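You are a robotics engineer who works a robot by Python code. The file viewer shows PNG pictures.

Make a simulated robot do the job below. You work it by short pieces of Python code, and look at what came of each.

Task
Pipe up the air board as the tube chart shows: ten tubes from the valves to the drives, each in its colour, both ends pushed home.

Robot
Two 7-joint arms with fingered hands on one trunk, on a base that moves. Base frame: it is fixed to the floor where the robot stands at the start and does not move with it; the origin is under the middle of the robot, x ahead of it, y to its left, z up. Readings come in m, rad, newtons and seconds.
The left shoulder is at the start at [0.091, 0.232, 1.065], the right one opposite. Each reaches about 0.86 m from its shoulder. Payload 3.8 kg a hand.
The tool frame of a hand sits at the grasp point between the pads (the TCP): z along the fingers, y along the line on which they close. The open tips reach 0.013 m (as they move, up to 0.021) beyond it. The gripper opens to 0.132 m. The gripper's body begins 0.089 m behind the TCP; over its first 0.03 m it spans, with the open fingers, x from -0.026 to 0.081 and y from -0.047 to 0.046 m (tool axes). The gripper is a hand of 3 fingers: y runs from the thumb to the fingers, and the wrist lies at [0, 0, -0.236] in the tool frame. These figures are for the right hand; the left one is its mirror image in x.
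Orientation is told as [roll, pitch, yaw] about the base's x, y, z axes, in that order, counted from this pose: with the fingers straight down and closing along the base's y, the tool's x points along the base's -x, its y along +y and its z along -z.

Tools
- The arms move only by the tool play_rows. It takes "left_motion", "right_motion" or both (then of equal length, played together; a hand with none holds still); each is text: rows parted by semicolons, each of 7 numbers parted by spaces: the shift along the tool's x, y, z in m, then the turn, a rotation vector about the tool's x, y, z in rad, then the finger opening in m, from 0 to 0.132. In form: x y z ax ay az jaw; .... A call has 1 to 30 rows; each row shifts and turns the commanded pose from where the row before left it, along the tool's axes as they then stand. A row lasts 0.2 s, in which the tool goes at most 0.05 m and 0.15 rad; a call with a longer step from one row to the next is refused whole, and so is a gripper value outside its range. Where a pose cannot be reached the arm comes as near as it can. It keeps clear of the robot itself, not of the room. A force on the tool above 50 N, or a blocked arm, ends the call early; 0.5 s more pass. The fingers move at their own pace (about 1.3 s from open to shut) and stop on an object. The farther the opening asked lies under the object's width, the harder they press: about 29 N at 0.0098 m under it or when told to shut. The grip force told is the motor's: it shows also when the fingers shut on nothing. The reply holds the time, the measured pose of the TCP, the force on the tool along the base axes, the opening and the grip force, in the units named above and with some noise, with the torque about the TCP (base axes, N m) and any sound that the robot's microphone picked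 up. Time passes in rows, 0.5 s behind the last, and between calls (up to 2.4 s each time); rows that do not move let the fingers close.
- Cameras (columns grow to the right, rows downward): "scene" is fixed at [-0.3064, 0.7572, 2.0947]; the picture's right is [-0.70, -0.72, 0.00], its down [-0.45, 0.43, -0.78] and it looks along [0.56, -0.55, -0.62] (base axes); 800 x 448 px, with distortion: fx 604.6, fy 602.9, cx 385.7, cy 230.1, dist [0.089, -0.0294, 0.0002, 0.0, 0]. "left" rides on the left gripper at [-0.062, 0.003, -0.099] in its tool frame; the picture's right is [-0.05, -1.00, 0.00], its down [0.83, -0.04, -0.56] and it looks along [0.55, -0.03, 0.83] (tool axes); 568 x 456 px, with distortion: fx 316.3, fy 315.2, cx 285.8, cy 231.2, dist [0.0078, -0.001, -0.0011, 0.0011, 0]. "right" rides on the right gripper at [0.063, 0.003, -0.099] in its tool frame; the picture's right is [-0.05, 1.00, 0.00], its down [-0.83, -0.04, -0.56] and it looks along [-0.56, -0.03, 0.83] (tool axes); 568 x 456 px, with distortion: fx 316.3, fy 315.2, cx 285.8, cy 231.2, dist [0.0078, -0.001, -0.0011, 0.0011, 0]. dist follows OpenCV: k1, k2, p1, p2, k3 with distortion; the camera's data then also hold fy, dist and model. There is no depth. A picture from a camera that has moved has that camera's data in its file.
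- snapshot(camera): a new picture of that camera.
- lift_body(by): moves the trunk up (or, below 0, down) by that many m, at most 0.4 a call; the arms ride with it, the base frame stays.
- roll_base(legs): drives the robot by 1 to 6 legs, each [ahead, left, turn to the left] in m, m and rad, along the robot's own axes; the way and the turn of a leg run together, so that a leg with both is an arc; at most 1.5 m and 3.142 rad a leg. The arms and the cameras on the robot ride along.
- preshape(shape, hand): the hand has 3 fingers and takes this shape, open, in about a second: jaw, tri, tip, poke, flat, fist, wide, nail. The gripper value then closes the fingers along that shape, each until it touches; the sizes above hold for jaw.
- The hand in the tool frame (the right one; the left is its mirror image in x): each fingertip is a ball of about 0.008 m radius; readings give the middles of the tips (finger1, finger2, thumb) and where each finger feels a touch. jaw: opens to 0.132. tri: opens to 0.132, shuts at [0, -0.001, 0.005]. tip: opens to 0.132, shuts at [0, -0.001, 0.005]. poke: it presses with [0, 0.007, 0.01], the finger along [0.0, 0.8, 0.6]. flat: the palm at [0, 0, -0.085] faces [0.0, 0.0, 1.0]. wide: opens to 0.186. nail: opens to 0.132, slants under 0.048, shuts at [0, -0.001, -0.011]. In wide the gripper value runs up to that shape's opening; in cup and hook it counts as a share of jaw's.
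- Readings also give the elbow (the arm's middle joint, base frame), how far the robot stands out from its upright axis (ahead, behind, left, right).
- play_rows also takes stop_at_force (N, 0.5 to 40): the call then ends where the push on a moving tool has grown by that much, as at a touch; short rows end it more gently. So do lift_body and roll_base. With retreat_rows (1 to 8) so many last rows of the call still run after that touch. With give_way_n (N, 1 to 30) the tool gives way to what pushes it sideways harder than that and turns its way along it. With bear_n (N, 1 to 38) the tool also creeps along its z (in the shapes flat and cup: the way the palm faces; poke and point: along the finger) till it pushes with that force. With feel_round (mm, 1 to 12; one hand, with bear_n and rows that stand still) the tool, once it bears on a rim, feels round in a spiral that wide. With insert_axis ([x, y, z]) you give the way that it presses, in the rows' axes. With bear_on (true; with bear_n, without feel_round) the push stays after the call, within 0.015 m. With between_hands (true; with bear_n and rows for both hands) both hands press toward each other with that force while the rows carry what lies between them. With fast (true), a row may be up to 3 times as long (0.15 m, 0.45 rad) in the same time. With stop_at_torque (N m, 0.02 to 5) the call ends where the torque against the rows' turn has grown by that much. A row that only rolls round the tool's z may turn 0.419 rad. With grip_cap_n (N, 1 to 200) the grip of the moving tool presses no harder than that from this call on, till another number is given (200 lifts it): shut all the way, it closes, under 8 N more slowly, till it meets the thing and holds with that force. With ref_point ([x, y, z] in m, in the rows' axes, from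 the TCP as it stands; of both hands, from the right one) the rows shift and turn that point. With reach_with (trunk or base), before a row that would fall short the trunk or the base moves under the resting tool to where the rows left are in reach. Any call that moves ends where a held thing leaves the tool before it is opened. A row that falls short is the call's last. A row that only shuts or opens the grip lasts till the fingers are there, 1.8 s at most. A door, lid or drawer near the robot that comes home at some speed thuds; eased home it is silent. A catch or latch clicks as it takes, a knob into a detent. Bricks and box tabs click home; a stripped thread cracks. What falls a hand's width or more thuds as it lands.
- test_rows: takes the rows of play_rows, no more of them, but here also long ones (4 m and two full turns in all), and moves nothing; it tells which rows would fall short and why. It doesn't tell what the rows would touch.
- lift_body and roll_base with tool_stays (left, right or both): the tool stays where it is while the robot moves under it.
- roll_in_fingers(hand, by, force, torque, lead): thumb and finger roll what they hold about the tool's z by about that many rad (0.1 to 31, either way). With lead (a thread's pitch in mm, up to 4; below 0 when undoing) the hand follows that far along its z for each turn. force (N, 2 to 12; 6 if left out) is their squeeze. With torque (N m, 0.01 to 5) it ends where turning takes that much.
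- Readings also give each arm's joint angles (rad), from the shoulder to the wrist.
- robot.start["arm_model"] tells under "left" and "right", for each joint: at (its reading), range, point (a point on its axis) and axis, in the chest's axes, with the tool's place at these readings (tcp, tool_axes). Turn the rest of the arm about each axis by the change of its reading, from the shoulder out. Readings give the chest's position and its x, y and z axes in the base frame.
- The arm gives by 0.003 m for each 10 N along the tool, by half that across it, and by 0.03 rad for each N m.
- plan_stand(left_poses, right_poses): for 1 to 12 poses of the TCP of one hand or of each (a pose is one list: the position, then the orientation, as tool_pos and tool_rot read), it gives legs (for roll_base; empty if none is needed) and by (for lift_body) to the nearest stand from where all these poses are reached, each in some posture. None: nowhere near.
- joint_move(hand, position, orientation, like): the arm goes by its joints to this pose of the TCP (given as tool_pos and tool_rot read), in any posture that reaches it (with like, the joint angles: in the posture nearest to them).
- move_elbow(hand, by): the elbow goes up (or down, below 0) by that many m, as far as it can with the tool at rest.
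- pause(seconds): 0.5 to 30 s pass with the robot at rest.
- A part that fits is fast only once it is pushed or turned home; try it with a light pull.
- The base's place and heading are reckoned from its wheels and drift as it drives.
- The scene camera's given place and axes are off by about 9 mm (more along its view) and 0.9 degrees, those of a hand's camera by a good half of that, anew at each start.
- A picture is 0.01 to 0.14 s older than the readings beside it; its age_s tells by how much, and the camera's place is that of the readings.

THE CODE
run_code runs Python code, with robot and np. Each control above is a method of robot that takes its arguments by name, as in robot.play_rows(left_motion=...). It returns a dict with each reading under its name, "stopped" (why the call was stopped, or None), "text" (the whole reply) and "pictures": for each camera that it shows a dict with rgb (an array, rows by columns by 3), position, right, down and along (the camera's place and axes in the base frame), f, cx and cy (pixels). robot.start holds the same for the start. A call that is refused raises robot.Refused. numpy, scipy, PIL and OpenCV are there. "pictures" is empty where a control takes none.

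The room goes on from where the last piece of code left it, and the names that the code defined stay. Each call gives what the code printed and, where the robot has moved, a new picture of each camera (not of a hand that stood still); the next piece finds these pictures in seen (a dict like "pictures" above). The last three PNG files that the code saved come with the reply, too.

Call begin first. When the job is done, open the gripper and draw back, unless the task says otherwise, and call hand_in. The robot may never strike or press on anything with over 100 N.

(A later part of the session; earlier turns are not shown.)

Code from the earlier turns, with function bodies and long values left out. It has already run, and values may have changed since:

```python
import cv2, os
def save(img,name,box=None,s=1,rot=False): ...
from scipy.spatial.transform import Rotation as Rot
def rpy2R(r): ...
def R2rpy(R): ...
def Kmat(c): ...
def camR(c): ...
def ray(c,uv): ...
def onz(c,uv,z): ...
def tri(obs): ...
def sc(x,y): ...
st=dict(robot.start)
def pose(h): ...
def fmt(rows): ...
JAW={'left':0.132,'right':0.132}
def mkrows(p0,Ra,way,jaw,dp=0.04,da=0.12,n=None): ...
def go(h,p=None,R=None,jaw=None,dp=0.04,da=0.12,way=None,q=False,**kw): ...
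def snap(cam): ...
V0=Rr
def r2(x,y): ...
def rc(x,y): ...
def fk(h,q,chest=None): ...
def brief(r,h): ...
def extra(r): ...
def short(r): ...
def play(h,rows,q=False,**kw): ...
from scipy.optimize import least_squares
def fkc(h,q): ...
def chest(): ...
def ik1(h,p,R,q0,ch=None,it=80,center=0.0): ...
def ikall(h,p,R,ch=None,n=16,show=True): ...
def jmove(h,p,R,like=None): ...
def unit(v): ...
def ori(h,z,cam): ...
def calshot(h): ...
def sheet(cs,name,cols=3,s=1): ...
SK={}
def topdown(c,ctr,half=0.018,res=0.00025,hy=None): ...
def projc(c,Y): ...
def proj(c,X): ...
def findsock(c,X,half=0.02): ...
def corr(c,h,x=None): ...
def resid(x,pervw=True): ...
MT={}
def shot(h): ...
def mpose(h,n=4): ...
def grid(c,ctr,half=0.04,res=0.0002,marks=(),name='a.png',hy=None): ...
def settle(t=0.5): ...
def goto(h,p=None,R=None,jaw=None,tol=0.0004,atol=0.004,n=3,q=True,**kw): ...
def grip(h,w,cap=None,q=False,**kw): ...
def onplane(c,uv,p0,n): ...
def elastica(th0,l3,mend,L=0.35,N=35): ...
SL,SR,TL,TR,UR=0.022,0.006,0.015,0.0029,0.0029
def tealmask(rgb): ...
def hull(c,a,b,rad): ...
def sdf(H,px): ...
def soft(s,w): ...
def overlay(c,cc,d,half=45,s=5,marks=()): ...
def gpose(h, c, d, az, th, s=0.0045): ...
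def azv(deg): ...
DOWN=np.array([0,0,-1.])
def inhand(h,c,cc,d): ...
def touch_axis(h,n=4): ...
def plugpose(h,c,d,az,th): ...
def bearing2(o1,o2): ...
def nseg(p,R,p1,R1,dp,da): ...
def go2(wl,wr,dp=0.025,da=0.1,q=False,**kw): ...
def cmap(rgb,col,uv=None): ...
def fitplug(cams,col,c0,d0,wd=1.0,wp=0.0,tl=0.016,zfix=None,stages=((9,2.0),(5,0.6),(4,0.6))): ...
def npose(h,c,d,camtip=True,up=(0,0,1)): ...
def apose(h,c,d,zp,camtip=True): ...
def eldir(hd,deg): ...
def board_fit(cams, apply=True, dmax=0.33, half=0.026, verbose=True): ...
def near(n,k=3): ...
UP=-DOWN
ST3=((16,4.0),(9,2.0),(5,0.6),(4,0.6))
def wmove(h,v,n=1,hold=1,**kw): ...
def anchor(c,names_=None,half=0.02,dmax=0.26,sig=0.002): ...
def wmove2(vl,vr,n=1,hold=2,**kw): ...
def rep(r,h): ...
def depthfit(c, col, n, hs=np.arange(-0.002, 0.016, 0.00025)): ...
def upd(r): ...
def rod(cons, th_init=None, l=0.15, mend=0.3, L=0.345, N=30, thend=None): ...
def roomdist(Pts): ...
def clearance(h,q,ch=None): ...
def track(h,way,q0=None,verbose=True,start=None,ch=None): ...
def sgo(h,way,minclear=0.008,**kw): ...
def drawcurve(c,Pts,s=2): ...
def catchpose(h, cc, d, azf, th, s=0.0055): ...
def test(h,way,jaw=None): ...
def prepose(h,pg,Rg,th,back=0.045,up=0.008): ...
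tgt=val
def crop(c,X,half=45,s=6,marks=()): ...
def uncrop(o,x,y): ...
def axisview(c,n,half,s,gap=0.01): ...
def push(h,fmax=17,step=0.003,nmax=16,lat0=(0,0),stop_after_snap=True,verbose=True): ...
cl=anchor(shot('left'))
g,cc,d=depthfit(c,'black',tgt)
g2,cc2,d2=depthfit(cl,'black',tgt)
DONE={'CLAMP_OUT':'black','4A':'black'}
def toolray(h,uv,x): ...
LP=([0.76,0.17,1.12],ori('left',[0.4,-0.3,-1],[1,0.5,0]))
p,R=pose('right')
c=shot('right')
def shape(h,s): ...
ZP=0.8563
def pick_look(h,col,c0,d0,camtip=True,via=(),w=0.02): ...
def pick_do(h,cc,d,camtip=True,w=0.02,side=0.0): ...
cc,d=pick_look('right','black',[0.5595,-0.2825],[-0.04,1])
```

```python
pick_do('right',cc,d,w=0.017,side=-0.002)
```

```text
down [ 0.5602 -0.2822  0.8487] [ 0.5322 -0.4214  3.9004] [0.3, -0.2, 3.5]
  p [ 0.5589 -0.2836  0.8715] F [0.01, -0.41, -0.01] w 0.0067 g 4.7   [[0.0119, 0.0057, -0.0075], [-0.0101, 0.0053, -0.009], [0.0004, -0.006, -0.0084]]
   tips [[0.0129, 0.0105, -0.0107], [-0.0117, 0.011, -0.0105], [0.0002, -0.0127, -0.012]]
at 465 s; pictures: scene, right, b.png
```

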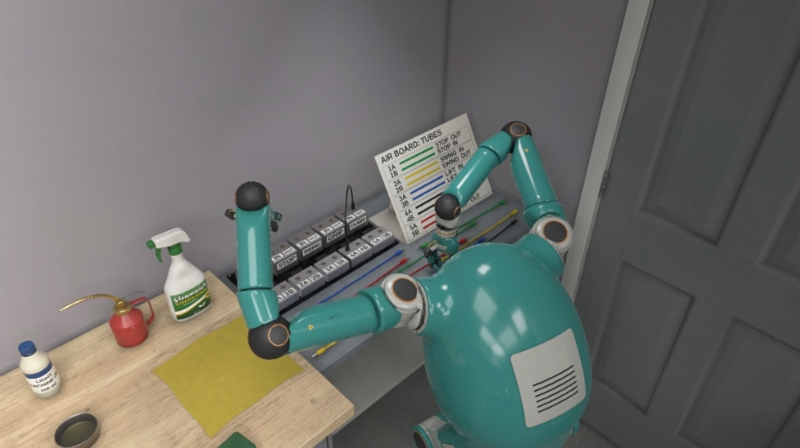

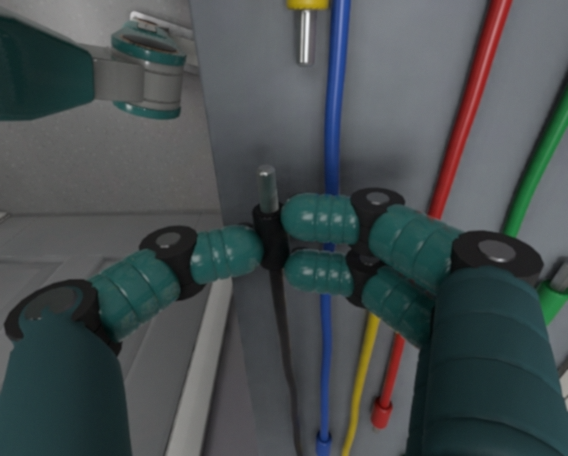

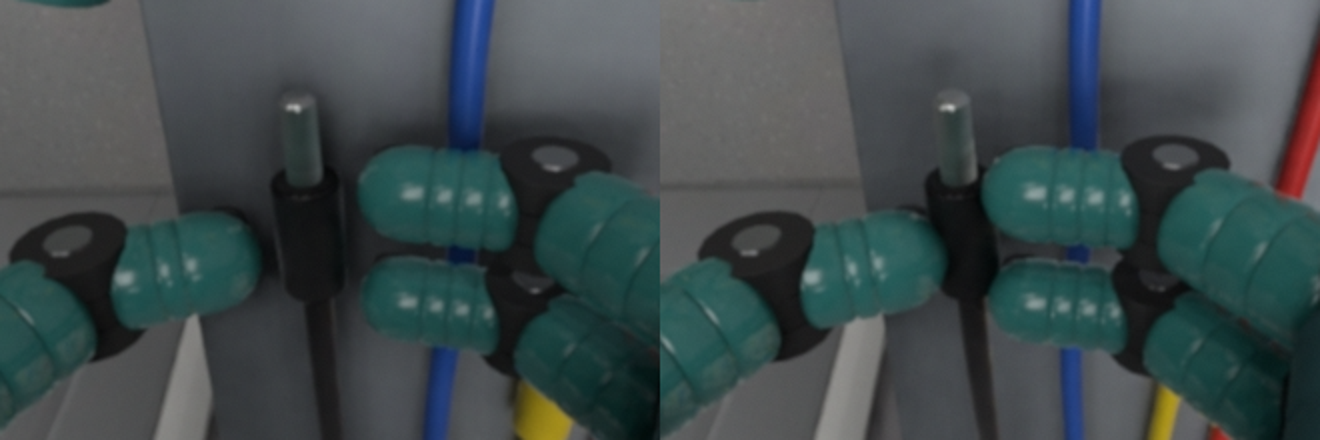

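```python
def repinch(h,cxy,dxy,via=(),camtip=True):
    pg,Rg=npose(h,np.r_[cxy,ZP],np.r_[dxy,0],camtip)
    sgo(h,list(via)+[(pg+[0,0,0.03],Rg)],dp=0.02);settle()
    a=snap(h)
    goto(h,pg+[0,0,0.009],Rg,dp=0.006,n=1)
    r=play(h,[[0,0,0,0,0,0,0.0]]*6,bear_n=3,q=True)
    r=play(h,[[0,0,0,0,0,0,0.014]]*4,bear_n=4,q=True);print('down',np.array(r[h+'_tool_pos']),r[h+'_wrist_force'])
    b=snap(h)
    r=play(h,[[0,0,0,0,0,0,0.0]]*3,bear_n=5,grip_cap_n=5,q=True)
    r=play(h,[[0,0,-0.008,0,0,0,0.0]]*3,q=True)
    r=grip(h,0.0,cap=9,q=True);rep(r,h);print('   tips',r[h+'_fingertips'])
    sheet([a,b,snap(h)],'b.png')
p,R=pose('right')
repinch('right',[0.632,0.025],[0.15,1],via=[(p+[0.01,0.03,0.02],R)])
```

```text
down [0.6313 0.0242 0.8459] [0.8, -0.4, 5.1]
  p [0.6298 0.0249 0.8691] F [0.15, 0.01, 0.13] w 0.0073 g 9.3   [[0.0122, 0.0059, -0.0118], [-0.0103, 0.0065, -0.0108], [0.0001, -0.0065, -0.01]]
   tips [[0.012, 0.0122, -0.0108], [-0.0124, 0.0102, -0.0108], [0.0002, -0.0128, -0.0123]]
at 478 s; pictures: scene, right, b.png
```

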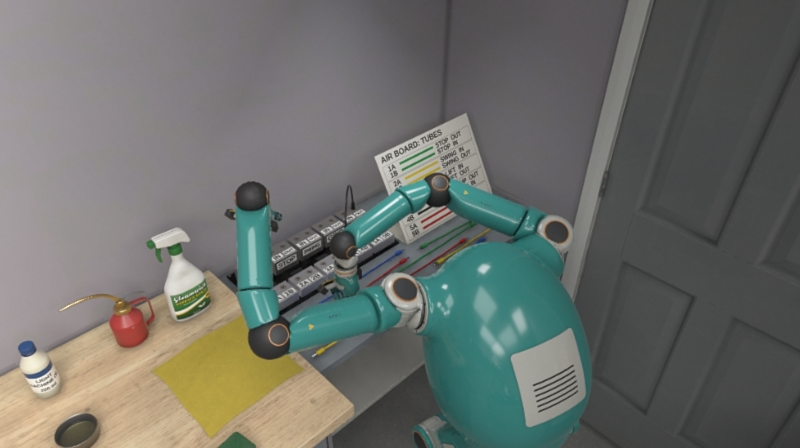

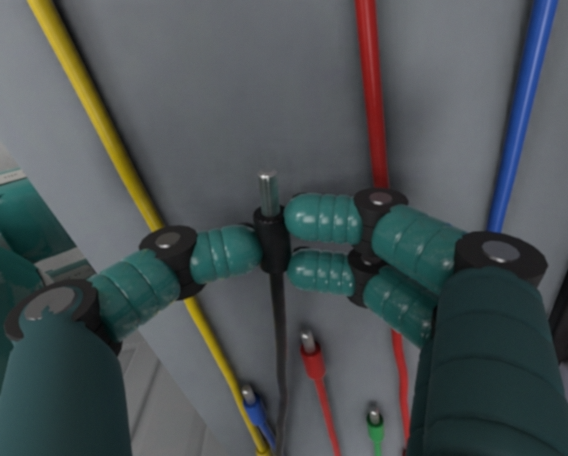

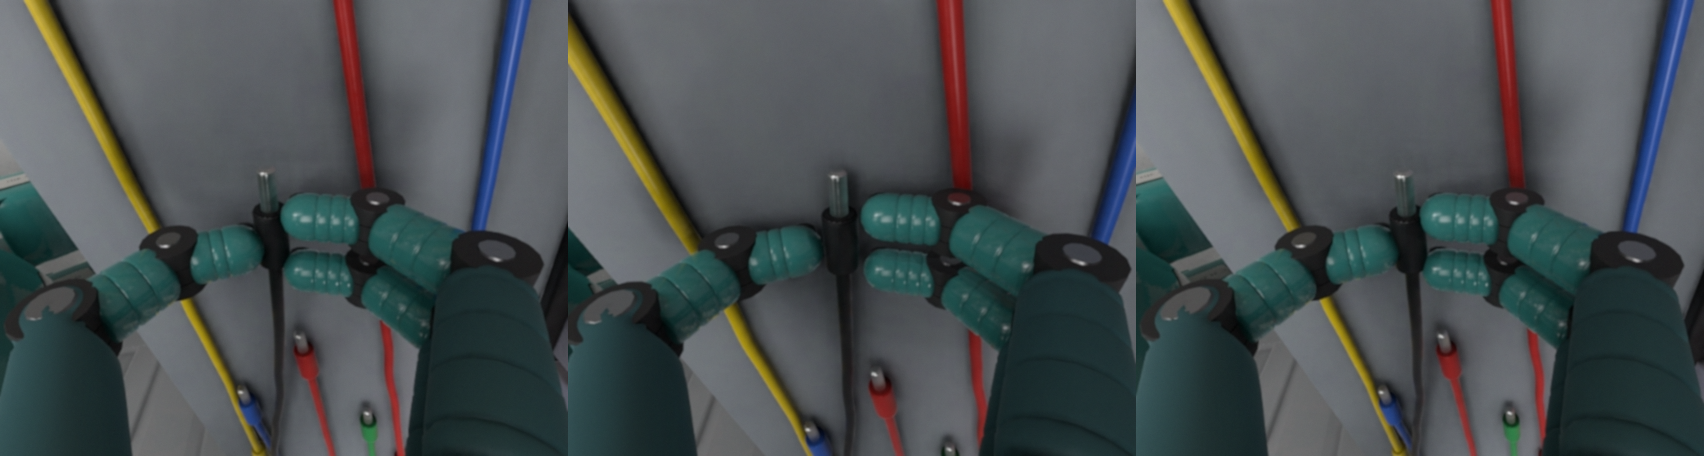

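```python
def handpts(h,w=0.026):
    yt=8+w*500;P_=[]
    def chain(pts,rad):
        for (a,ra),(b,rb) in zip(zip(pts,rad),zip(pts[1:],rad[1:])):
            for f in np.linspace(0,1,5): P_.append(list(np.array(a)*(1-f)+np.array(b)*f)+[ra*(1-f)+rb*f])
    for x in (12,-12): chain([(x,yt,5),(x,yt+14,-14.6),(x,31+(yt-2)*0.65,-47),(x,25,-90)],[8,10,12,13])
    chain([(0,-yt,4),(0,-yt-11,-17),(0,-42-(yt-9)*0.45,-45),(0,-30,-90)],[8,10,12,13])
    chain([(0,20,-112),(0,-20,-112)],[27,27]);chain([(0,0,-140),(0,0,-236)],[36,42]);chain([(30,0,-125),(68,0,-107)],[8,18]);P_.append([-45,0,-130,14])
    A=np.array(P_)*1e-3
    if h=='left': A[:,0]*=-1
    return A
ARCH={}
def archcurve(drv,val):
    O=SK[drv]+[0,0,0.022];v=(SK[val]-SK[drv])*[1,1,0];D=np.linalg.norm(v);u=v/D
    xy,th,Sx=rod([(0.356,D,-0.031)],thend=-np.pi/2);W=O+np.outer(xy[:-1,0],u)+np.outer(xy[:-1,1],UP)
    return np.vstack([SK[drv]+[0,0,0.004],SK[drv]+[0,0,0.013],W,SK[val]+[0,0,0.003]])
ARCH['4A']=archcurve('CLAMP_OUT','4A')
def tubeclear(h,p,R,w=0.026):
    A=handpts(h,w);Q=p+A[:,:3]@R.T;best=(9,'')
    for n,W in ARCH.items():
        Wd=np.vstack([W,(W[1:]+W[:-1])/2]);D=np.linalg.norm(Q[:,None]-Wd[None],axis=2)-A[:,3:4]-0.003;i,j=np.unravel_index(D.argmin(),D.shape)
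        if D[i,j]<best[0]: best=(D[i,j],'%s at z%.2f toolz %.0f'%(n,Wd[j,2],A[i,2]*1000))
    return best
def azscan(h,n,azs,th=22):
    for a in azs:
        o=[tubeclear(h,*gpose(h,SK[n]+[0,0,z],DOWN,azv(a),np.radians(th),0.007),w) for z,w in((0.011,0.004),(0.025,0.024))]
        print('  ',n,a,' | '.join('%.0f mm %s'%(x[0]*1000,x[1]) for x in o))
azscan('left','CLAMP_IN',(60,75,90,105));azscan('right','4B',(160,180,200,220))
def lift_way(h,c,hd,far,end):
    c=np.array(c,float);hd=unit(np.r_[hd[:2],0]);end=np.array(end,float);W=[]
    for back,z,e,zp,f in [(0.02,0.97,22,(0,0.1,-1),0.05),(0.075,1.08,45,(0.15,0.5,-1),0.2),(0.15,1.19,70,(0.4,0.9,-0.5),0.5)]:
        q=c-hd*back;q[2]=z;q[:2]+=(end[:2]-(c-hd*0.19)[:2])*f;W.append(apose(h,q,eldir(hd,e),zp))
    W.append(apose(h,[end[0],end[1],1.29],UP,(0.6,0.8,0)));W.append(apose(h,end,UP,(0.6,0.8,0)));return W
way=lift_way('right',[0.63,0.025,0.88],[0.15,1],None,[0.68,-0.14,1.35])
r=sgo('right',way,dp=0.02,da=0.1,q=False)
```

```text
CLAMP_IN 60 27 mm 4A at z0.93 toolz 4 | 26 mm 4A at z0.94 toolz 4
   CLAMP_IN 75 24 mm 4A at z0.93 toolz 5 | 19 mm 4A at z1.04 toolz -79
   CLAMP_IN 90 17 mm 4A at z1.04 toolz -112 | 12 mm 4A at z1.04 toolz -79
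   CLAMP_IN 105 5 mm 4A at z1.04 toolz -112 | 4 mm 4A at z1.04 toolz -79
   4B 160 -10 mm 4A at z0.96 toolz -47 | -11 mm 4A at z0.98 toolz -47
   4B 180 -2 mm 4A at z0.95 toolz -39 | -8 mm 4A at z0.96 toolz -31
   4B 200 6 mm 4A at z0.95 toolz -31 | 0 mm 4A at z0.95 toolz -15
   4B 220 13 mm 4A at z0.93 toolz -15 | 9 mm 4A at z0.94 toolz -5
right t=484.3 p=[ 0.6876 -0.1336  1.35  ] rpy=[2.686 1.564 0.476] F=[-0.2, 0.1, 0.2] T=[0.02, -0.01, 0.0] w=0.0069 g=8.9
    right_touch : [[0.0111, 0.0049, -0.0106], [-0.0096, 0.0058, -0.01], [-0.0003, -0.0069, -0.0103]]
at 484 s; pictures: scene, right
```

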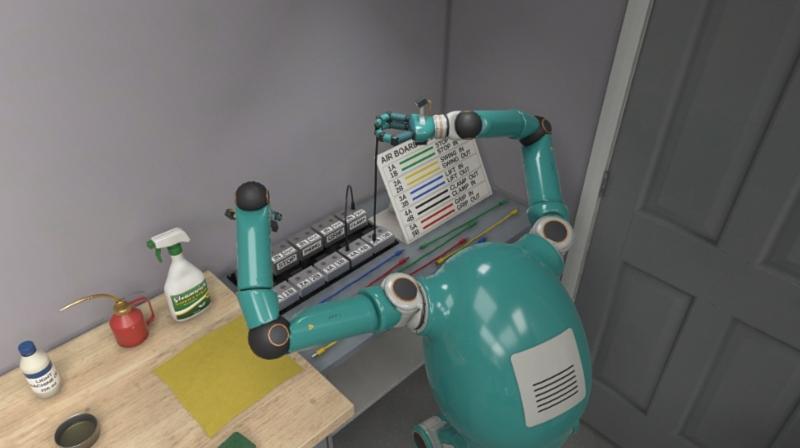

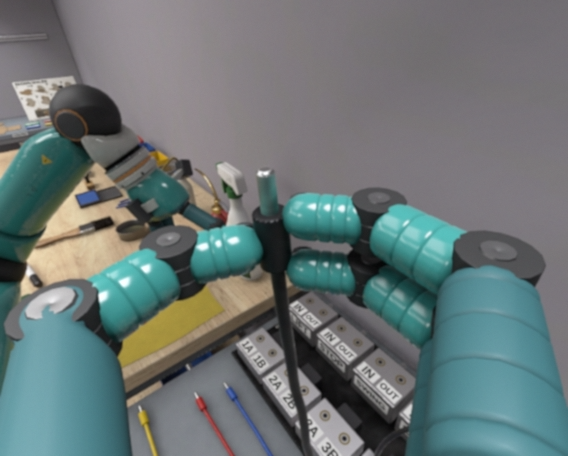

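```python
def pathclear(h,way,w=0.05):
    p,R=pose(h);best=(9,'')
    for r_ in mkrows(p,R,way,0,dp=0.015):
        p=p+R@np.array(r_[:3]);R=R@Rot.from_rotvec(r_[3:6]).as_matrix();best=min(best,tubeclear(h,p,R,w))
    return best
def sgo(h,way,minclear=0.008,mintube=0.003,**kw):
    m,e,q,cl=track(h,way,verbose=False);tc=pathclear(h,way,kw.get('jaw',JAW[h]))
    if e>0.004 or cl[0]<minclear or tc[0]<mintube: track(h,way);print('tubes',tc);raise RuntimeError('path not safe')
    r=go(h,way=way,**{'q':True,**kw})
    if r['stopped'] or short(r): raise RuntimeError('move ended early')
    return r
HANG=0.366
def hangpose(xy,tipz,zdir=(0.7,0.7,0)): return apose('right',[xy[0],xy[1],tipz+0.026+HANG],UP,zdir)
def drive_views(tgt,col,azs,via=(),hgt=0.012,guess=(0,0,0),backs=(0.05,0.05),ups=(0.015,0.015)):
    shape('left','jaw');c0=SK[tgt]+[0,0,0.026+hgt];cams=[]
    for i,a in enumerate(azs):
        pg,Rg=gpose('left',c0,DOWN,azv(a),np.radians(33));pv=pg+azv(a)*backs[i]+[0,0,ups[i]]
        sgo('left',(list(via) if i==0 else [])+[(pv,Rg)],jaw=0.045);settle();cams.append(anchor(shot('left')));print(cams[-1]['anch'])
    cc,d,e=fitplug(cams,col,c0+guess,DOWN,stages=((24,6.0),)+ST3);tip=cc+d*0.026;print('tip-socket',(tip-SK[tgt])*1000,d,'%.2f'%e)
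    save(np.hstack([overlay(c,cc,d,55,4,[SK[tgt]]) for c in cams]),'a.png');return cams,cc,d
drv,val,col='CLAMP_IN','4B','black';S_=SK[drv]
r=sgo('right',[hangpose((0.79,-0.07),0.95),hangpose((0.93,-0.10),0.94,(0.75,0.66,0)),hangpose(S_+[0.004,0.03,0],0.935),hangpose(S_,S_[2]+0.012)],dp=0.015,da=0.06)
cams,cc,d=drive_views(drv,col,(112,72),via=[([0.90,0.0,1.06],ori('left',[0.2,-0.5,-1],[0,1,0]))])
```

```text
4 rings dl=[ 0.  -1.4  0.4] mm res 0.21 px
track left margin 0.42 err 0.0000 clear -0.009 fore-back [ 2.13  0.96 -1.29  0.81 -0.95  1.58  0.32] [0.75 0.08 1.11]
tubes (np.float64(0.014320989871331964), '4A at z1.04 toolz -47')
Traceback (most recent call last):
  File "code79", line 24, in <module>
    cams,cc,d=drive_views(drv,col,(112,72),via=[([0.90,0.0,1.06],ori('left',[0.2,-0.5,-1],[0,1,0]))])
              ~~~~~~~~~~~^^^^^^^^^^^^^^^^^^^^^^^^^^^^^^^^^^^^^^^^^^^^^^^^^^^^^^^^^^^^^^^^^^^^^^^^^^^^
  File "code79", line 19, in drive_views
    sgo('left',(list(via) if i==0 else [])+[(pv,Rg)],jaw=0.045);settle();cams.append(anchor(shot('left')));print(cams[-1]['anch'])
    ~~~^^^^^^^^^^^^^^^^^^^^^^^^^^^^^^^^^^^^^^^^^^^^^^^^^^^^^^^^
  File "code79", line 9, in sgo
    if e>0.004 or cl[0]<minclear or tc[0]<mintube: track(h,way);print('tubes',tc);raise RuntimeError('path not safe')
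                                                                                  ^^^^^^^^^^^^^^^^^^^^^^^^^^^^^^^^^^^
RuntimeError: path not safe
at 497 s; pictures: scene, right, left
```

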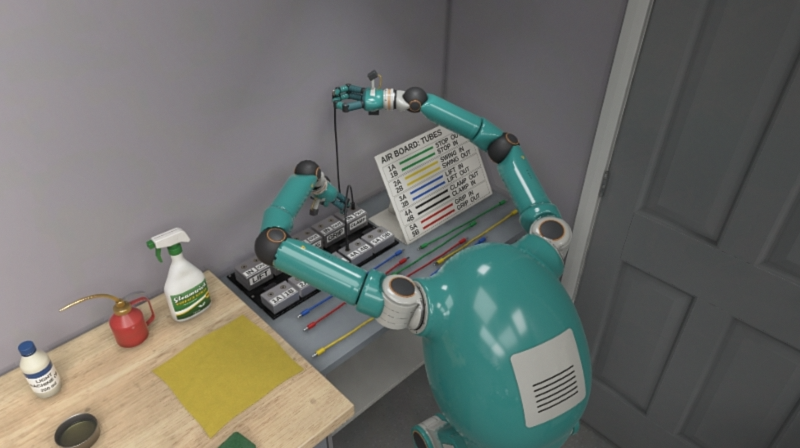

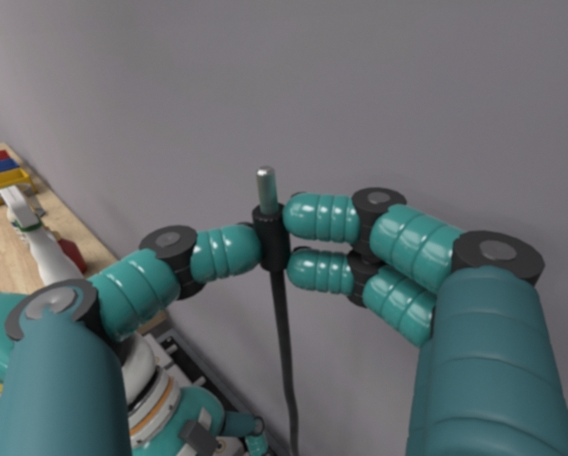

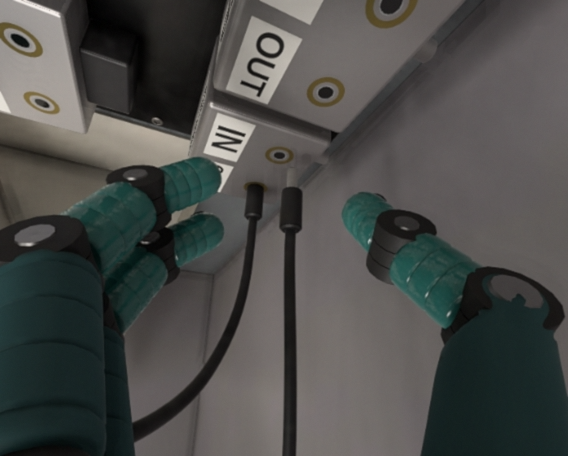

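```python
ARCHCOL={'4A':'black'}
_teal=tealmask
def occmask(c,col):
    o=_teal(c['rgb']).astype(np.uint8)
    for n,W in ARCH.items():
        if ARCHCOL[n]!=col: continue
        for E in (W[0],W[-1]):
            if (E-c['position'])@c['along']>0.03:
                b=np.r_[E[:2],E[2]-0.004];cv2.fillConvexPoly(o,np.round(hull(c,b,b+[0,0,0.023],SR+0.0012)).astype(np.int32),1);cv2.fillConvexPoly(o,np.round(hull(c,b,b+[0,0,0.045],UR+0.003)).astype(np.int32),1)
    return o>0
def fitplug(cams,col,c0,d0,wd=1.0,wp=0.0,tl=0.016,zfix=None,stages=((9,2.0),(5,0.6),(4,0.6))):
    c0=np.array(c0,float);d0=unit(d0);cp=c0.copy();dp_=d0.copy()
    maps=[cmap(c['rgb'],col,proj(c,c0)[0]) for c in cams];occ=[occmask(c,col) for c in cams]
    for mg,w in stages:
        e1=unit(np.cross(d0,[0.3,0.8,0.5]));e2=np.cross(d0,e1);dat=[]
        for c,m,o in zip(cams,maps,occ):
            H=hull(c,c0+d0*(SL/2),c0-d0*(SL/2+tl*0.7),SR)
            lo=np.maximum(H.min(0)-mg-1,0).astype(int);hi=np.minimum(H.max(0)+mg+1,[567,455]).astype(int)
            if (hi<=lo).any(): continue
            sp=2 if w>3 else 1
            U,V=np.meshgrid(np.arange(lo[0],hi[0]+1,sp),np.arange(lo[1],hi[1]+1,sp));px=np.c_[U.ravel(),V.ravel()]
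            k=(sdf(H,px)<mg)&~o[px[:,1],px[:,0]]
            if w<3: k&=(sdf(hull(c,c0+d0*SL/2,c0+d0*(SL/2+TL),TR),px)>1.0)
            px=px[k];mm=cv2.GaussianBlur(m*~o,(0,0),1.2*w) if w>1 else m
            dat.append((c,px.astype(float),mm[px[:,1],px[:,0]]))
        def f(x):
            cc=c0+x[:3]*1e-3;d=unit(d0+e1*x[3]*0.05+e2*x[4]*0.05);out=[]
            for c,px,val in dat:
                s=np.minimum(sdf(hull(c,cc+d*SL/2,cc-d*SL/2,SR+0.0002),px),sdf(hull(c,cc-d*SL/2,cc-d*(SL/2+tl*(1.6 if w<3 else 3)),UR+0.0001),px))
                out.append(soft(s,w*(0.75 if w>1 else 1))-val)
            out.append((d-dp_)*wd*(5 if w<3 else 20));out.append((cc-cp)*(wp*1000+20))
            if zfix is not None: out+=[np.full(30,(cc[2]-zfix)*1000),np.full(30,(d[2]-dp_[2])*20)]
            return np.concatenate(out)
        so=least_squares(lambda x:f(x-10),np.full(5,10.),diff_step=2e-3,loss='soft_l1',f_scale=0.4,max_nfev=20);x=so.x-10
        c0=c0+x[:3]*1e-3;d0=unit(d0+e1*x[3]*0.05+e2*x[4]*0.05)
    return c0,d0,float(np.sqrt((so.fun**2).mean()))
def view(h,X,a,th,back=0.05,up=0.015,via=(),jaw=0.045):
    pg,Rg=gpose(h,X,DOWN,azv(a),np.radians(th));sgo(h,list(via)+[(pg+azv(a)*back+[0,0,up],Rg)],jaw=jaw);settle();c=anchor(shot(h));print(c['anch']);return c
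def hangfit(cams,tgt,col,c0):
    cc,d,e=fitplug(cams,col,c0,DOWN,stages=((24,6.0),)+ST3);tip=cc+d*0.026;print('tip-socket',(tip-SK[tgt])*1000,d,'%.2f'%e)
    save(np.hstack([overlay(c,cc,d,55,4,[SK[tgt]]) for c in cams]),'a.png');return cc,d
c0=S_+[0,0,0.038];cams=[anchor(shot('left'))]
cams.append(view('left',c0,78,25,0.04,0.005))
cc,d=hangfit(cams,drv,col,c0+[0.006,0,0])
```

```text
4 rings dl=[-0.  -0.4 -0.7] mm res 0.15 px
tip-socket [7.6869 2.123  9.7321] [ 0.0087 -0.0084 -0.9999] 0.17
at 499 s; pictures: scene, left, a.png
```

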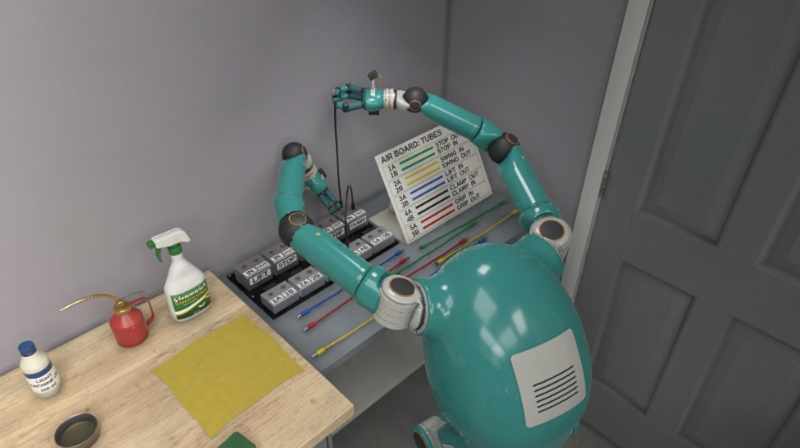

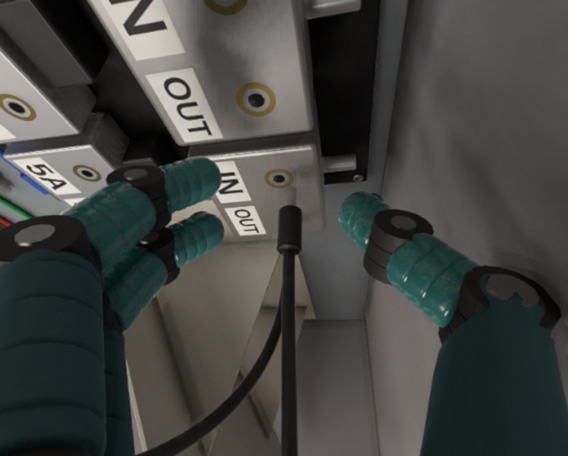

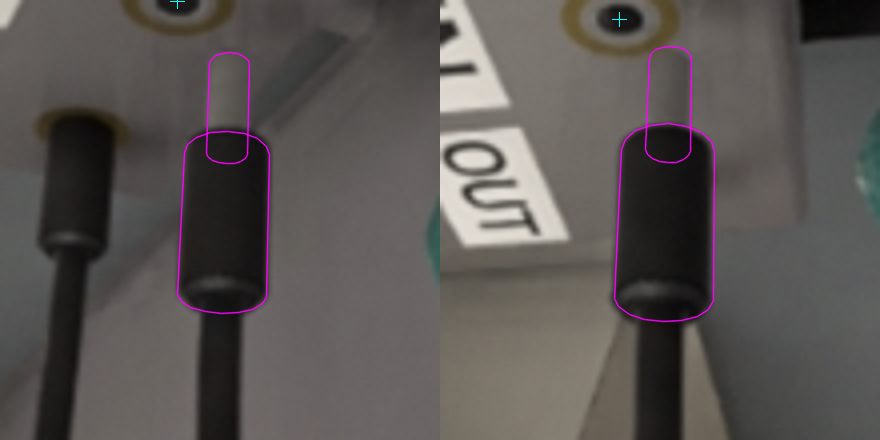

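```python
def to_mouth(tgt,col,cc,d,depth=0.003):
    S_=SK[tgt];ims=[]
    for it in range(4):
        settle();pA,RA=pose('right');dl=S_+[0,0,0.003]-(cc+d*0.026)
        if it and np.linalg.norm(dl[:2])<0.0007: break
        goto('right',pA+dl,RA,dp=0.005,n=2);settle(0.7);mv=pose('right')[0]-pA
        c=anchor(shot('left'));cc,d,e=fitplug([c],col,cc+mv,d,zfix=(cc+mv)[2],wd=6);print(' tip',np.round((cc+d*0.026-S_)*1000,1),'%.2f'%e)
    ims.append(overlay(c,cc,d,55,4,[S_]))
    h_=(cc+d*0.026-S_)[2];pA,RA=pose('right')
    wmove('right',[0,0,-(h_+depth)],4,2);settle();print(' right moved',np.round((pose('right')[0]-pA)*1000,1))
    c=anchor(shot('left'));g,cc,d=depthfit(c,col,tgt);print(' gap %.1f'%g,d)
    ims.append(overlay(c,cc,d,55,4,[S_]));save(np.hstack(ims),'a.png');return g
g=to_mouth(drv,col,cc,d)
```

```text
tip [-0.5 -1.7  2.9] 0.13
 tip [-0.5 -0.6  3.7] 0.13
 tip [-2.2 -1.6  1.6] 0.12
 tip [1.3 1.7 1.7] 0.12
 right moved [-1.  -1.3 -4.1]
 gap 13.3 [-0.0255 -0.0101 -0.9996]
at 517 s; pictures: scene, right, a.png
```

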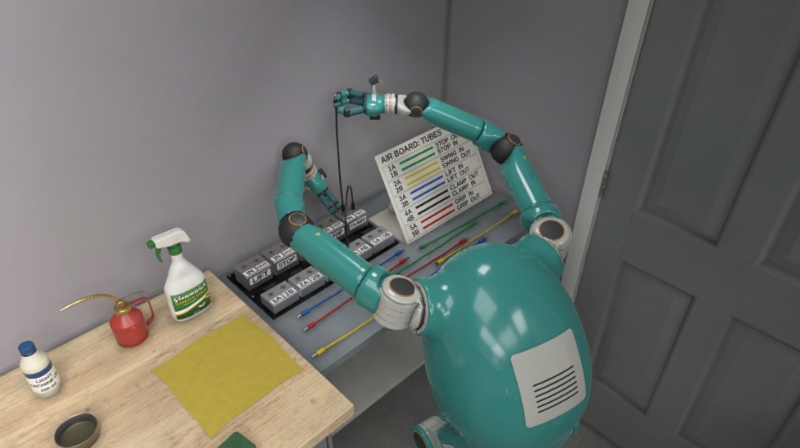

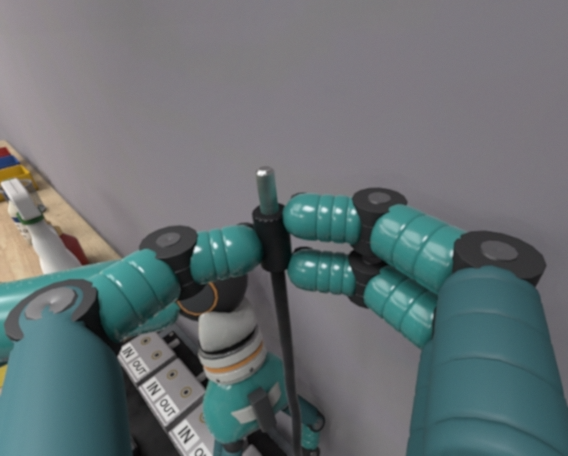

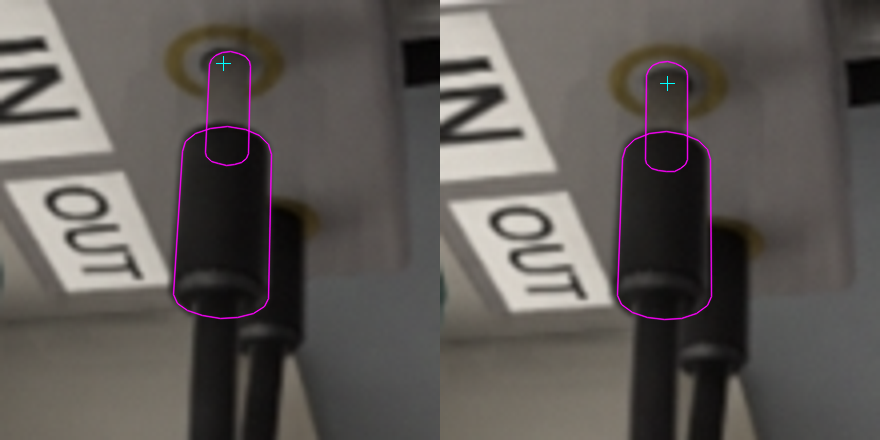

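```python
def place_on(h,tgt,col,g,az,th=22,s=0.0068,w=0.022,back=0.03):
    c0=SK[tgt]+[0,0,g*1e-3+0.011];pg,Rg=gpose(h,c0,DOWN,azv(az),np.radians(th),s)
    sgo(h,[(pg+azv(az)*back+[0,0,0.006],Rg)],jaw=w,dp=0.015,mintube=-0.012);settle();c=anchor(shot(h))
    goto(h,pg-c['dl'],Rg,dp=0.008,n=2);c=anchor(shot(h));err=c['tp']-pg
    if np.linalg.norm(err)>0.0012: goto(h,pose(h)[0]-err,Rg,n=2);c=anchor(shot(h));err=c['tp']-pg
    g2,cc,d=depthfit(c,col,tgt);print(' hand error',np.round(err*1000,1),'gap %.1f'%g2,d,c['anch'])
    return overlay(c,cc,d,55,4,[SK[tgt]]),g2
def push(h,fmax=17,step=0.003,nmax=16,lat0=(0,0),follow=0.0):
    snapd=False;lat=np.array(lat0,float);F=np.zeros(3);z0=pose(h)[0][2];out=[];fl=0
    for i in range(nmax):
        if fl<follow: r=wmove2([lat[0],lat[1],-step],[0,0,-0.004],1,2);fl+=0.004
        else: r=wmove(h,[lat[0],lat[1],-step],1,2)
        F=np.array(r[h+'_mean force']);lat=np.clip(F[:2]*0.00015,-0.0004,0.0004)*(np.abs(F[:2])>0.8)
        if r.get('heard'): snapd=True
        dz=(r[h+'_tool_pos'][2]-z0)*1000;out.append('%.0f:%.0fN%s'%(dz,F[2],' '+r['heard'] if r.get('heard') else ''))
        if r['stopped']: print(r['stopped']);break
        if F[2]>(fmax-1.5 if snapd else fmax+3): break
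        if dz>-3.5 and F[2]>9 and i<6 and follow: out.append('BINDS');break
    print(' push',', '.join(out),'| side',np.round(F[:2],1),'w %.1f'%(r[h+'_grip_width']*1000))
    wmove(h,[0,0,F[2]*0.00065],3,2);return snapd
def release(h,tgt,col,az,w=0.024):
    grip(h,w,q=True);p,R=pose(h);a=snap(h)
    go(h,p+azv(az)*0.035+[0,0,0.010],R,dp=0.01,q=True);settle()
    c=anchor(shot(h));g,cc,d=depthfit(c,col,tgt);print(' final gap %.1f'%g,d,c['anch'])
    return overlay(c,cc,d,55,4,[SK[tgt]]),g
im1,g=place_on('left',drv,col,g,88)
r=grip('left',0.002,cap=9,q=True);rep(r,'left')
s=push('left',follow=0.016)
im2,g=release('left',drv,col,88);save(np.hstack([im1,im2]),'a.png')
```

```text
hand error [ 1.2 -3.2 -0.5] gap 12.5 [ 0.0006  0.013  -0.9999] 2 rings dl=[ 0.1 -2.1  0.2] mm res 0.38 px
  p [ 0.9502 -0.2229  0.9459] F [-0.27, 0.3, 0.2] w 0.0013 g 9.0   [[-0.0067, 0.0095, 0.0127], [0.0066, 0.0071, 0.0038], [0.0005, -0.002, 0.0046]]
 push -1:2N, -3:4N, -6:4N, -8:7N, -8:10N, -9:11N, -15:10N snap, -15:13N, -16:16N | side [0.8 1. ] w 2.6
 final gap -0.8 [-0.0207 -0.0276 -0.9994] 2 rings dl=[ 0.9 -0.6 -0.1] mm res 0.06 px
at 536 s; pictures: scene, right, left, a.png
```

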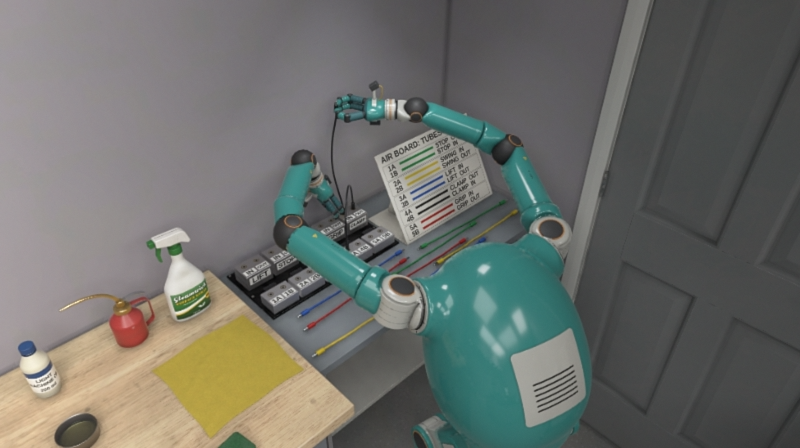

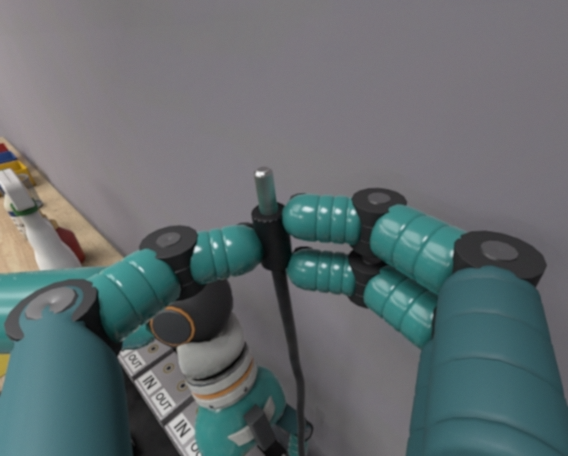

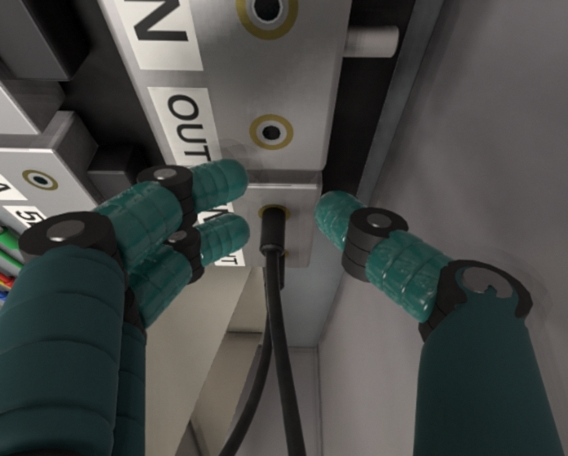

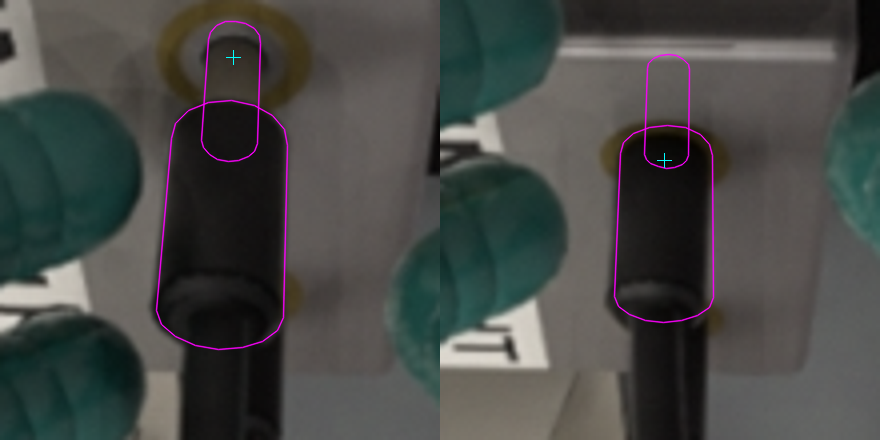

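```python
DONE[drv]=col
APATH=[(0.03,0.350,80),(0.07,0.341,67),(0.12,0.321,53),(0.17,0.287,36),(0.21,0.24,16),(0.23,0.18,-7),(0.23,0.13,-27),(0.215,0.095,-43)]
def plan_handover(drv,phi,lean_az=70,lean=14,last=None,si=16,zA0=None):
    O=SK[drv]+[0,0,0.022];u=azv(phi);zA=azv(phi-90);path=APATH if last is None else [q for q in APATH if q[1]>last[1]+0.02]+[last]
    z0=pose('right')[1][:,2] if zA0 is None else zA0
    wayA=[]
    for i,(x,z,e) in enumerate(path):
        f=min(1,(i+1)/4);wayA.append(apose('right',O+u*x+[0,0,z],eldir(u,e),z0*(1-f)+zA*f))
    x,z,e=path[-1];xy,th,Sx=rod([(0.356,x,z)],thend=np.radians(e));W=O+np.outer(xy[:,0],u)+np.outer(xy[:,1],UP)
    Rh=ori('left',-azv(lean_az)*np.tan(np.radians(lean))+DOWN,-u);pr=W[si]-Rh@[0,0,-0.035]
    return dict(O=O,u=u,wayA=wayA,W=W,Rh=Rh,pr=pr,pre=pr-Rh[:,2]*0.075,si=si)
for phi in (115,125,135):
    H=plan_handover(drv,phi);print(phi,'A',pathclear('right',H['wayA'],0.01),'B',tubeclear('left',H['pr'],H['Rh'],0.045));track('right',H['wayA'])
```

```text
115 A (np.float64(0.05033368978710527), '4A at z0.98 toolz -68') B (np.float64(0.007826448471437989), '4A at z1.04 toolz 4')
track right margin 0.63 err 0.0000 clear 0.073 cam-valves [ 2.13  0.31 -1.42  1.73 -0.03 -1.2   0.94] [ 0.64 -0.42  1.06]
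125 A (np.float64(0.034733083397641), '4A at z0.98 toolz -45') B (np.float64(0.0035428245940968507), '4A at z1.04 toolz 4')
track right margin 0.59 err 0.0000 clear 0.084 cam-valves [ 2.07  0.47 -1.4   1.92 -0.07 -1.05  0.92] [ 0.64 -0.47  1.06]
135 A (np.float64(0.026063301027360646), '4A at z0.98 toolz -45') B (np.float64(0.007158150234089579), '4A at z1.04 toolz 4')
track right margin 0.44 err 0.0000 clear 0.098 cam-valves [ 1.97  0.62 -1.34  2.06 -0.09 -0.83  0.87] [ 0.62 -0.53  1.04]
at 536 s; pictures: none, as the robot has not moved
```

```python
def left_away(dy=0.12,z=1.13):
    p,R=pose('left');q=p+[-0.01,dy,0];q[2]=z;q[0]=min(q[0],0.91)
    sgo('left',[(p+[0,0.03,0.03],R),(q,ori('left',[0.15,-0.3,-1],[1,0.6,0]))],jaw=0.06,mintube=-0.002)
def arch_and_ring(H,lateral=0.0):
    r=sgo('right',H['wayA'],dp=0.02,da=0.08);rep(r,'right')
    shape('left','nail');p,R=pose('left')
    sgo('left',[(H['pre']+[0,0.05,0.01],ori('left',H['Rh'][:,2],[1,-0.3,0])),(H['pre'],H['Rh'])],jaw=0.045);settle()
    c=shot('left');cr=shot('right');save(np.hstack([drawcurve(c,H['W'],1),drawcurve(cr,H['W'],1)]),'a.png');return c
left_away(0.2)
H=plan_handover(drv,132,lean=18)
c=arch_and_ring(H)
```

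```text
p [ 0.8087 -0.0567  1.0306] F [0.6, 0.2, -0.5] w 0.0071 g 6.8   [[0.0116, 0.0059, -0.0087], [-0.0091, 0.0057, -0.0078], [-0.0002, -0.0062, -0.0098]]
at 552 s; pictures: scene, right, left, a.png
```

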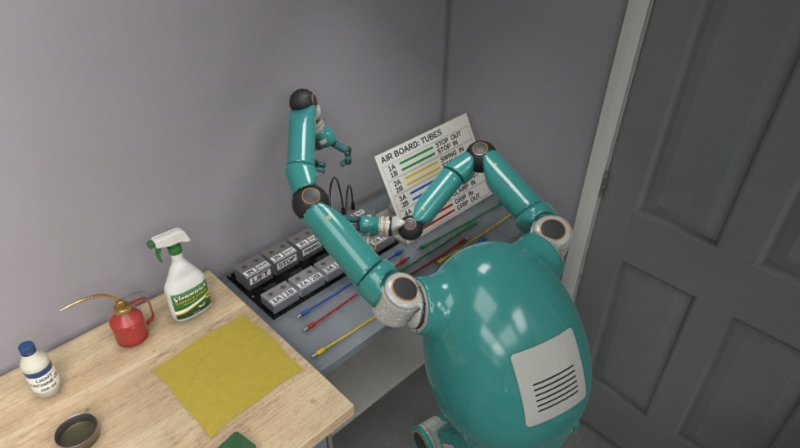

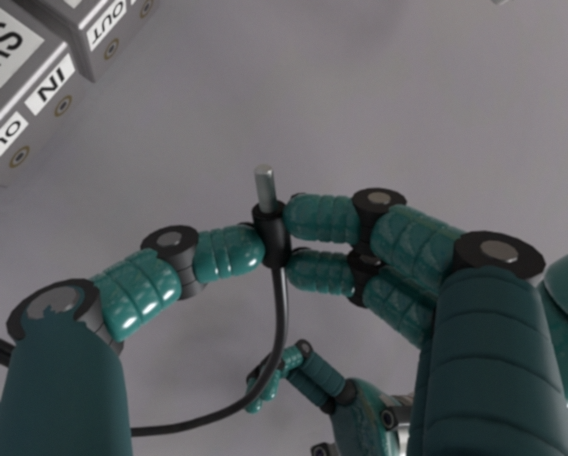

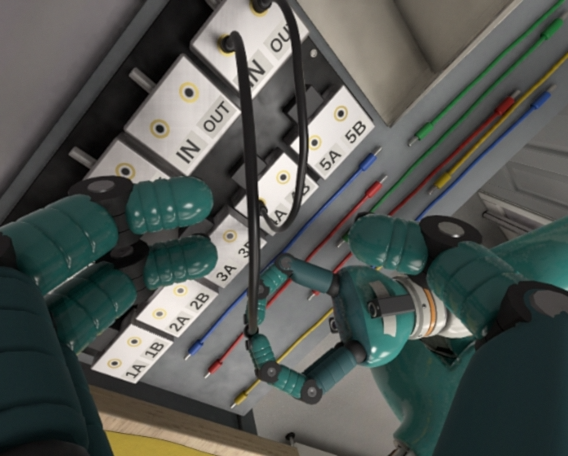

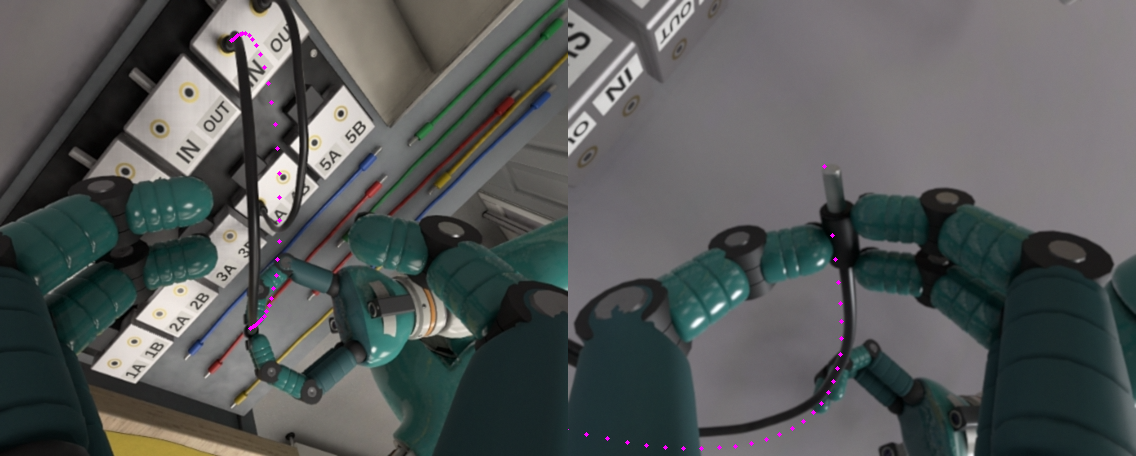

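```python
def ring_down(H,lat,deeper=0.0):
    Rh=H['Rh'];H['pr2']=H['pr']+Rh[:,1]*lat+Rh[:,2]*deeper
    sgo('left',[(H['pr2']-Rh[:,2]*0.06,Rh),(H['pr2'],Rh)],dp=0.015,mintube=-0.002);settle();return shot('left')
c=ring_down(H,0.012,0.002)
def tubewidth(c,col,row,u0):
    m=cmap(c['rgb'],col,np.array([u0,row]))[row-2:row+3].mean(0);a=b=int(u0)
    while m[a]>0.5 and a>0: a-=1
    while m[b]>0.5 and b<567: b+=1
    return (a+b)/2,m[a:b+1].sum()
```

```text
at 554 s; pictures: scene, left
```

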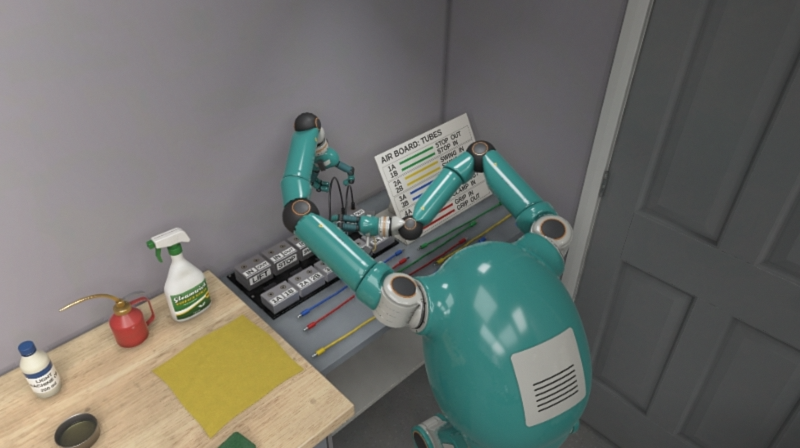

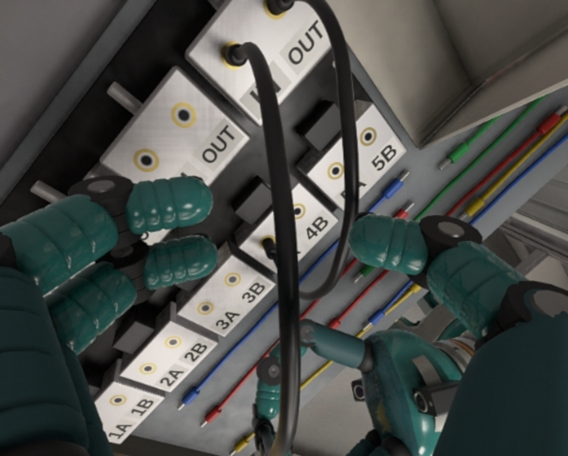

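```python
def ring_close_release(H,lift=0.011):
    grip('left',0.0,cap=4,q=True);print('ring w %.4f'%st['left_grip_width'],st.get('left_touch'))
    p,R=pose('left');wmove('left',-R[:,2]*lift,2,1);a=snap('left')
    if st['left_grip_width']>0.002: save(a['rgb'],'a.png');raise RuntimeError('ring not shut')
    play('right',[[0,0,0,0,0,0,w] for w in (0.012,0.018,0.025,0.035,0.045,0.045)],q=True)
    play('right',[[0,0,-0.011,0,0,0,0.045]]*5,q=True);settle(1)
ring_close_release(H)
azscan('right','4B',(200,210,220,230))
```

```text
ring w 0.0000 None
   4B 200 6 mm 4A at z0.95 toolz -31 | 0 mm 4A at z0.95 toolz -15
   4B 210 10 mm 4A at z0.93 toolz -15 | 5 mm 4A at z0.94 toolz -10
   4B 220 13 mm 4A at z0.93 toolz -15 | 9 mm 4A at z0.94 toolz -5
   4B 230 16 mm 4A at z0.93 toolz -10 | 12 mm 4A at z0.93 toolz 0
at 564 s; pictures: scene, right, left
```

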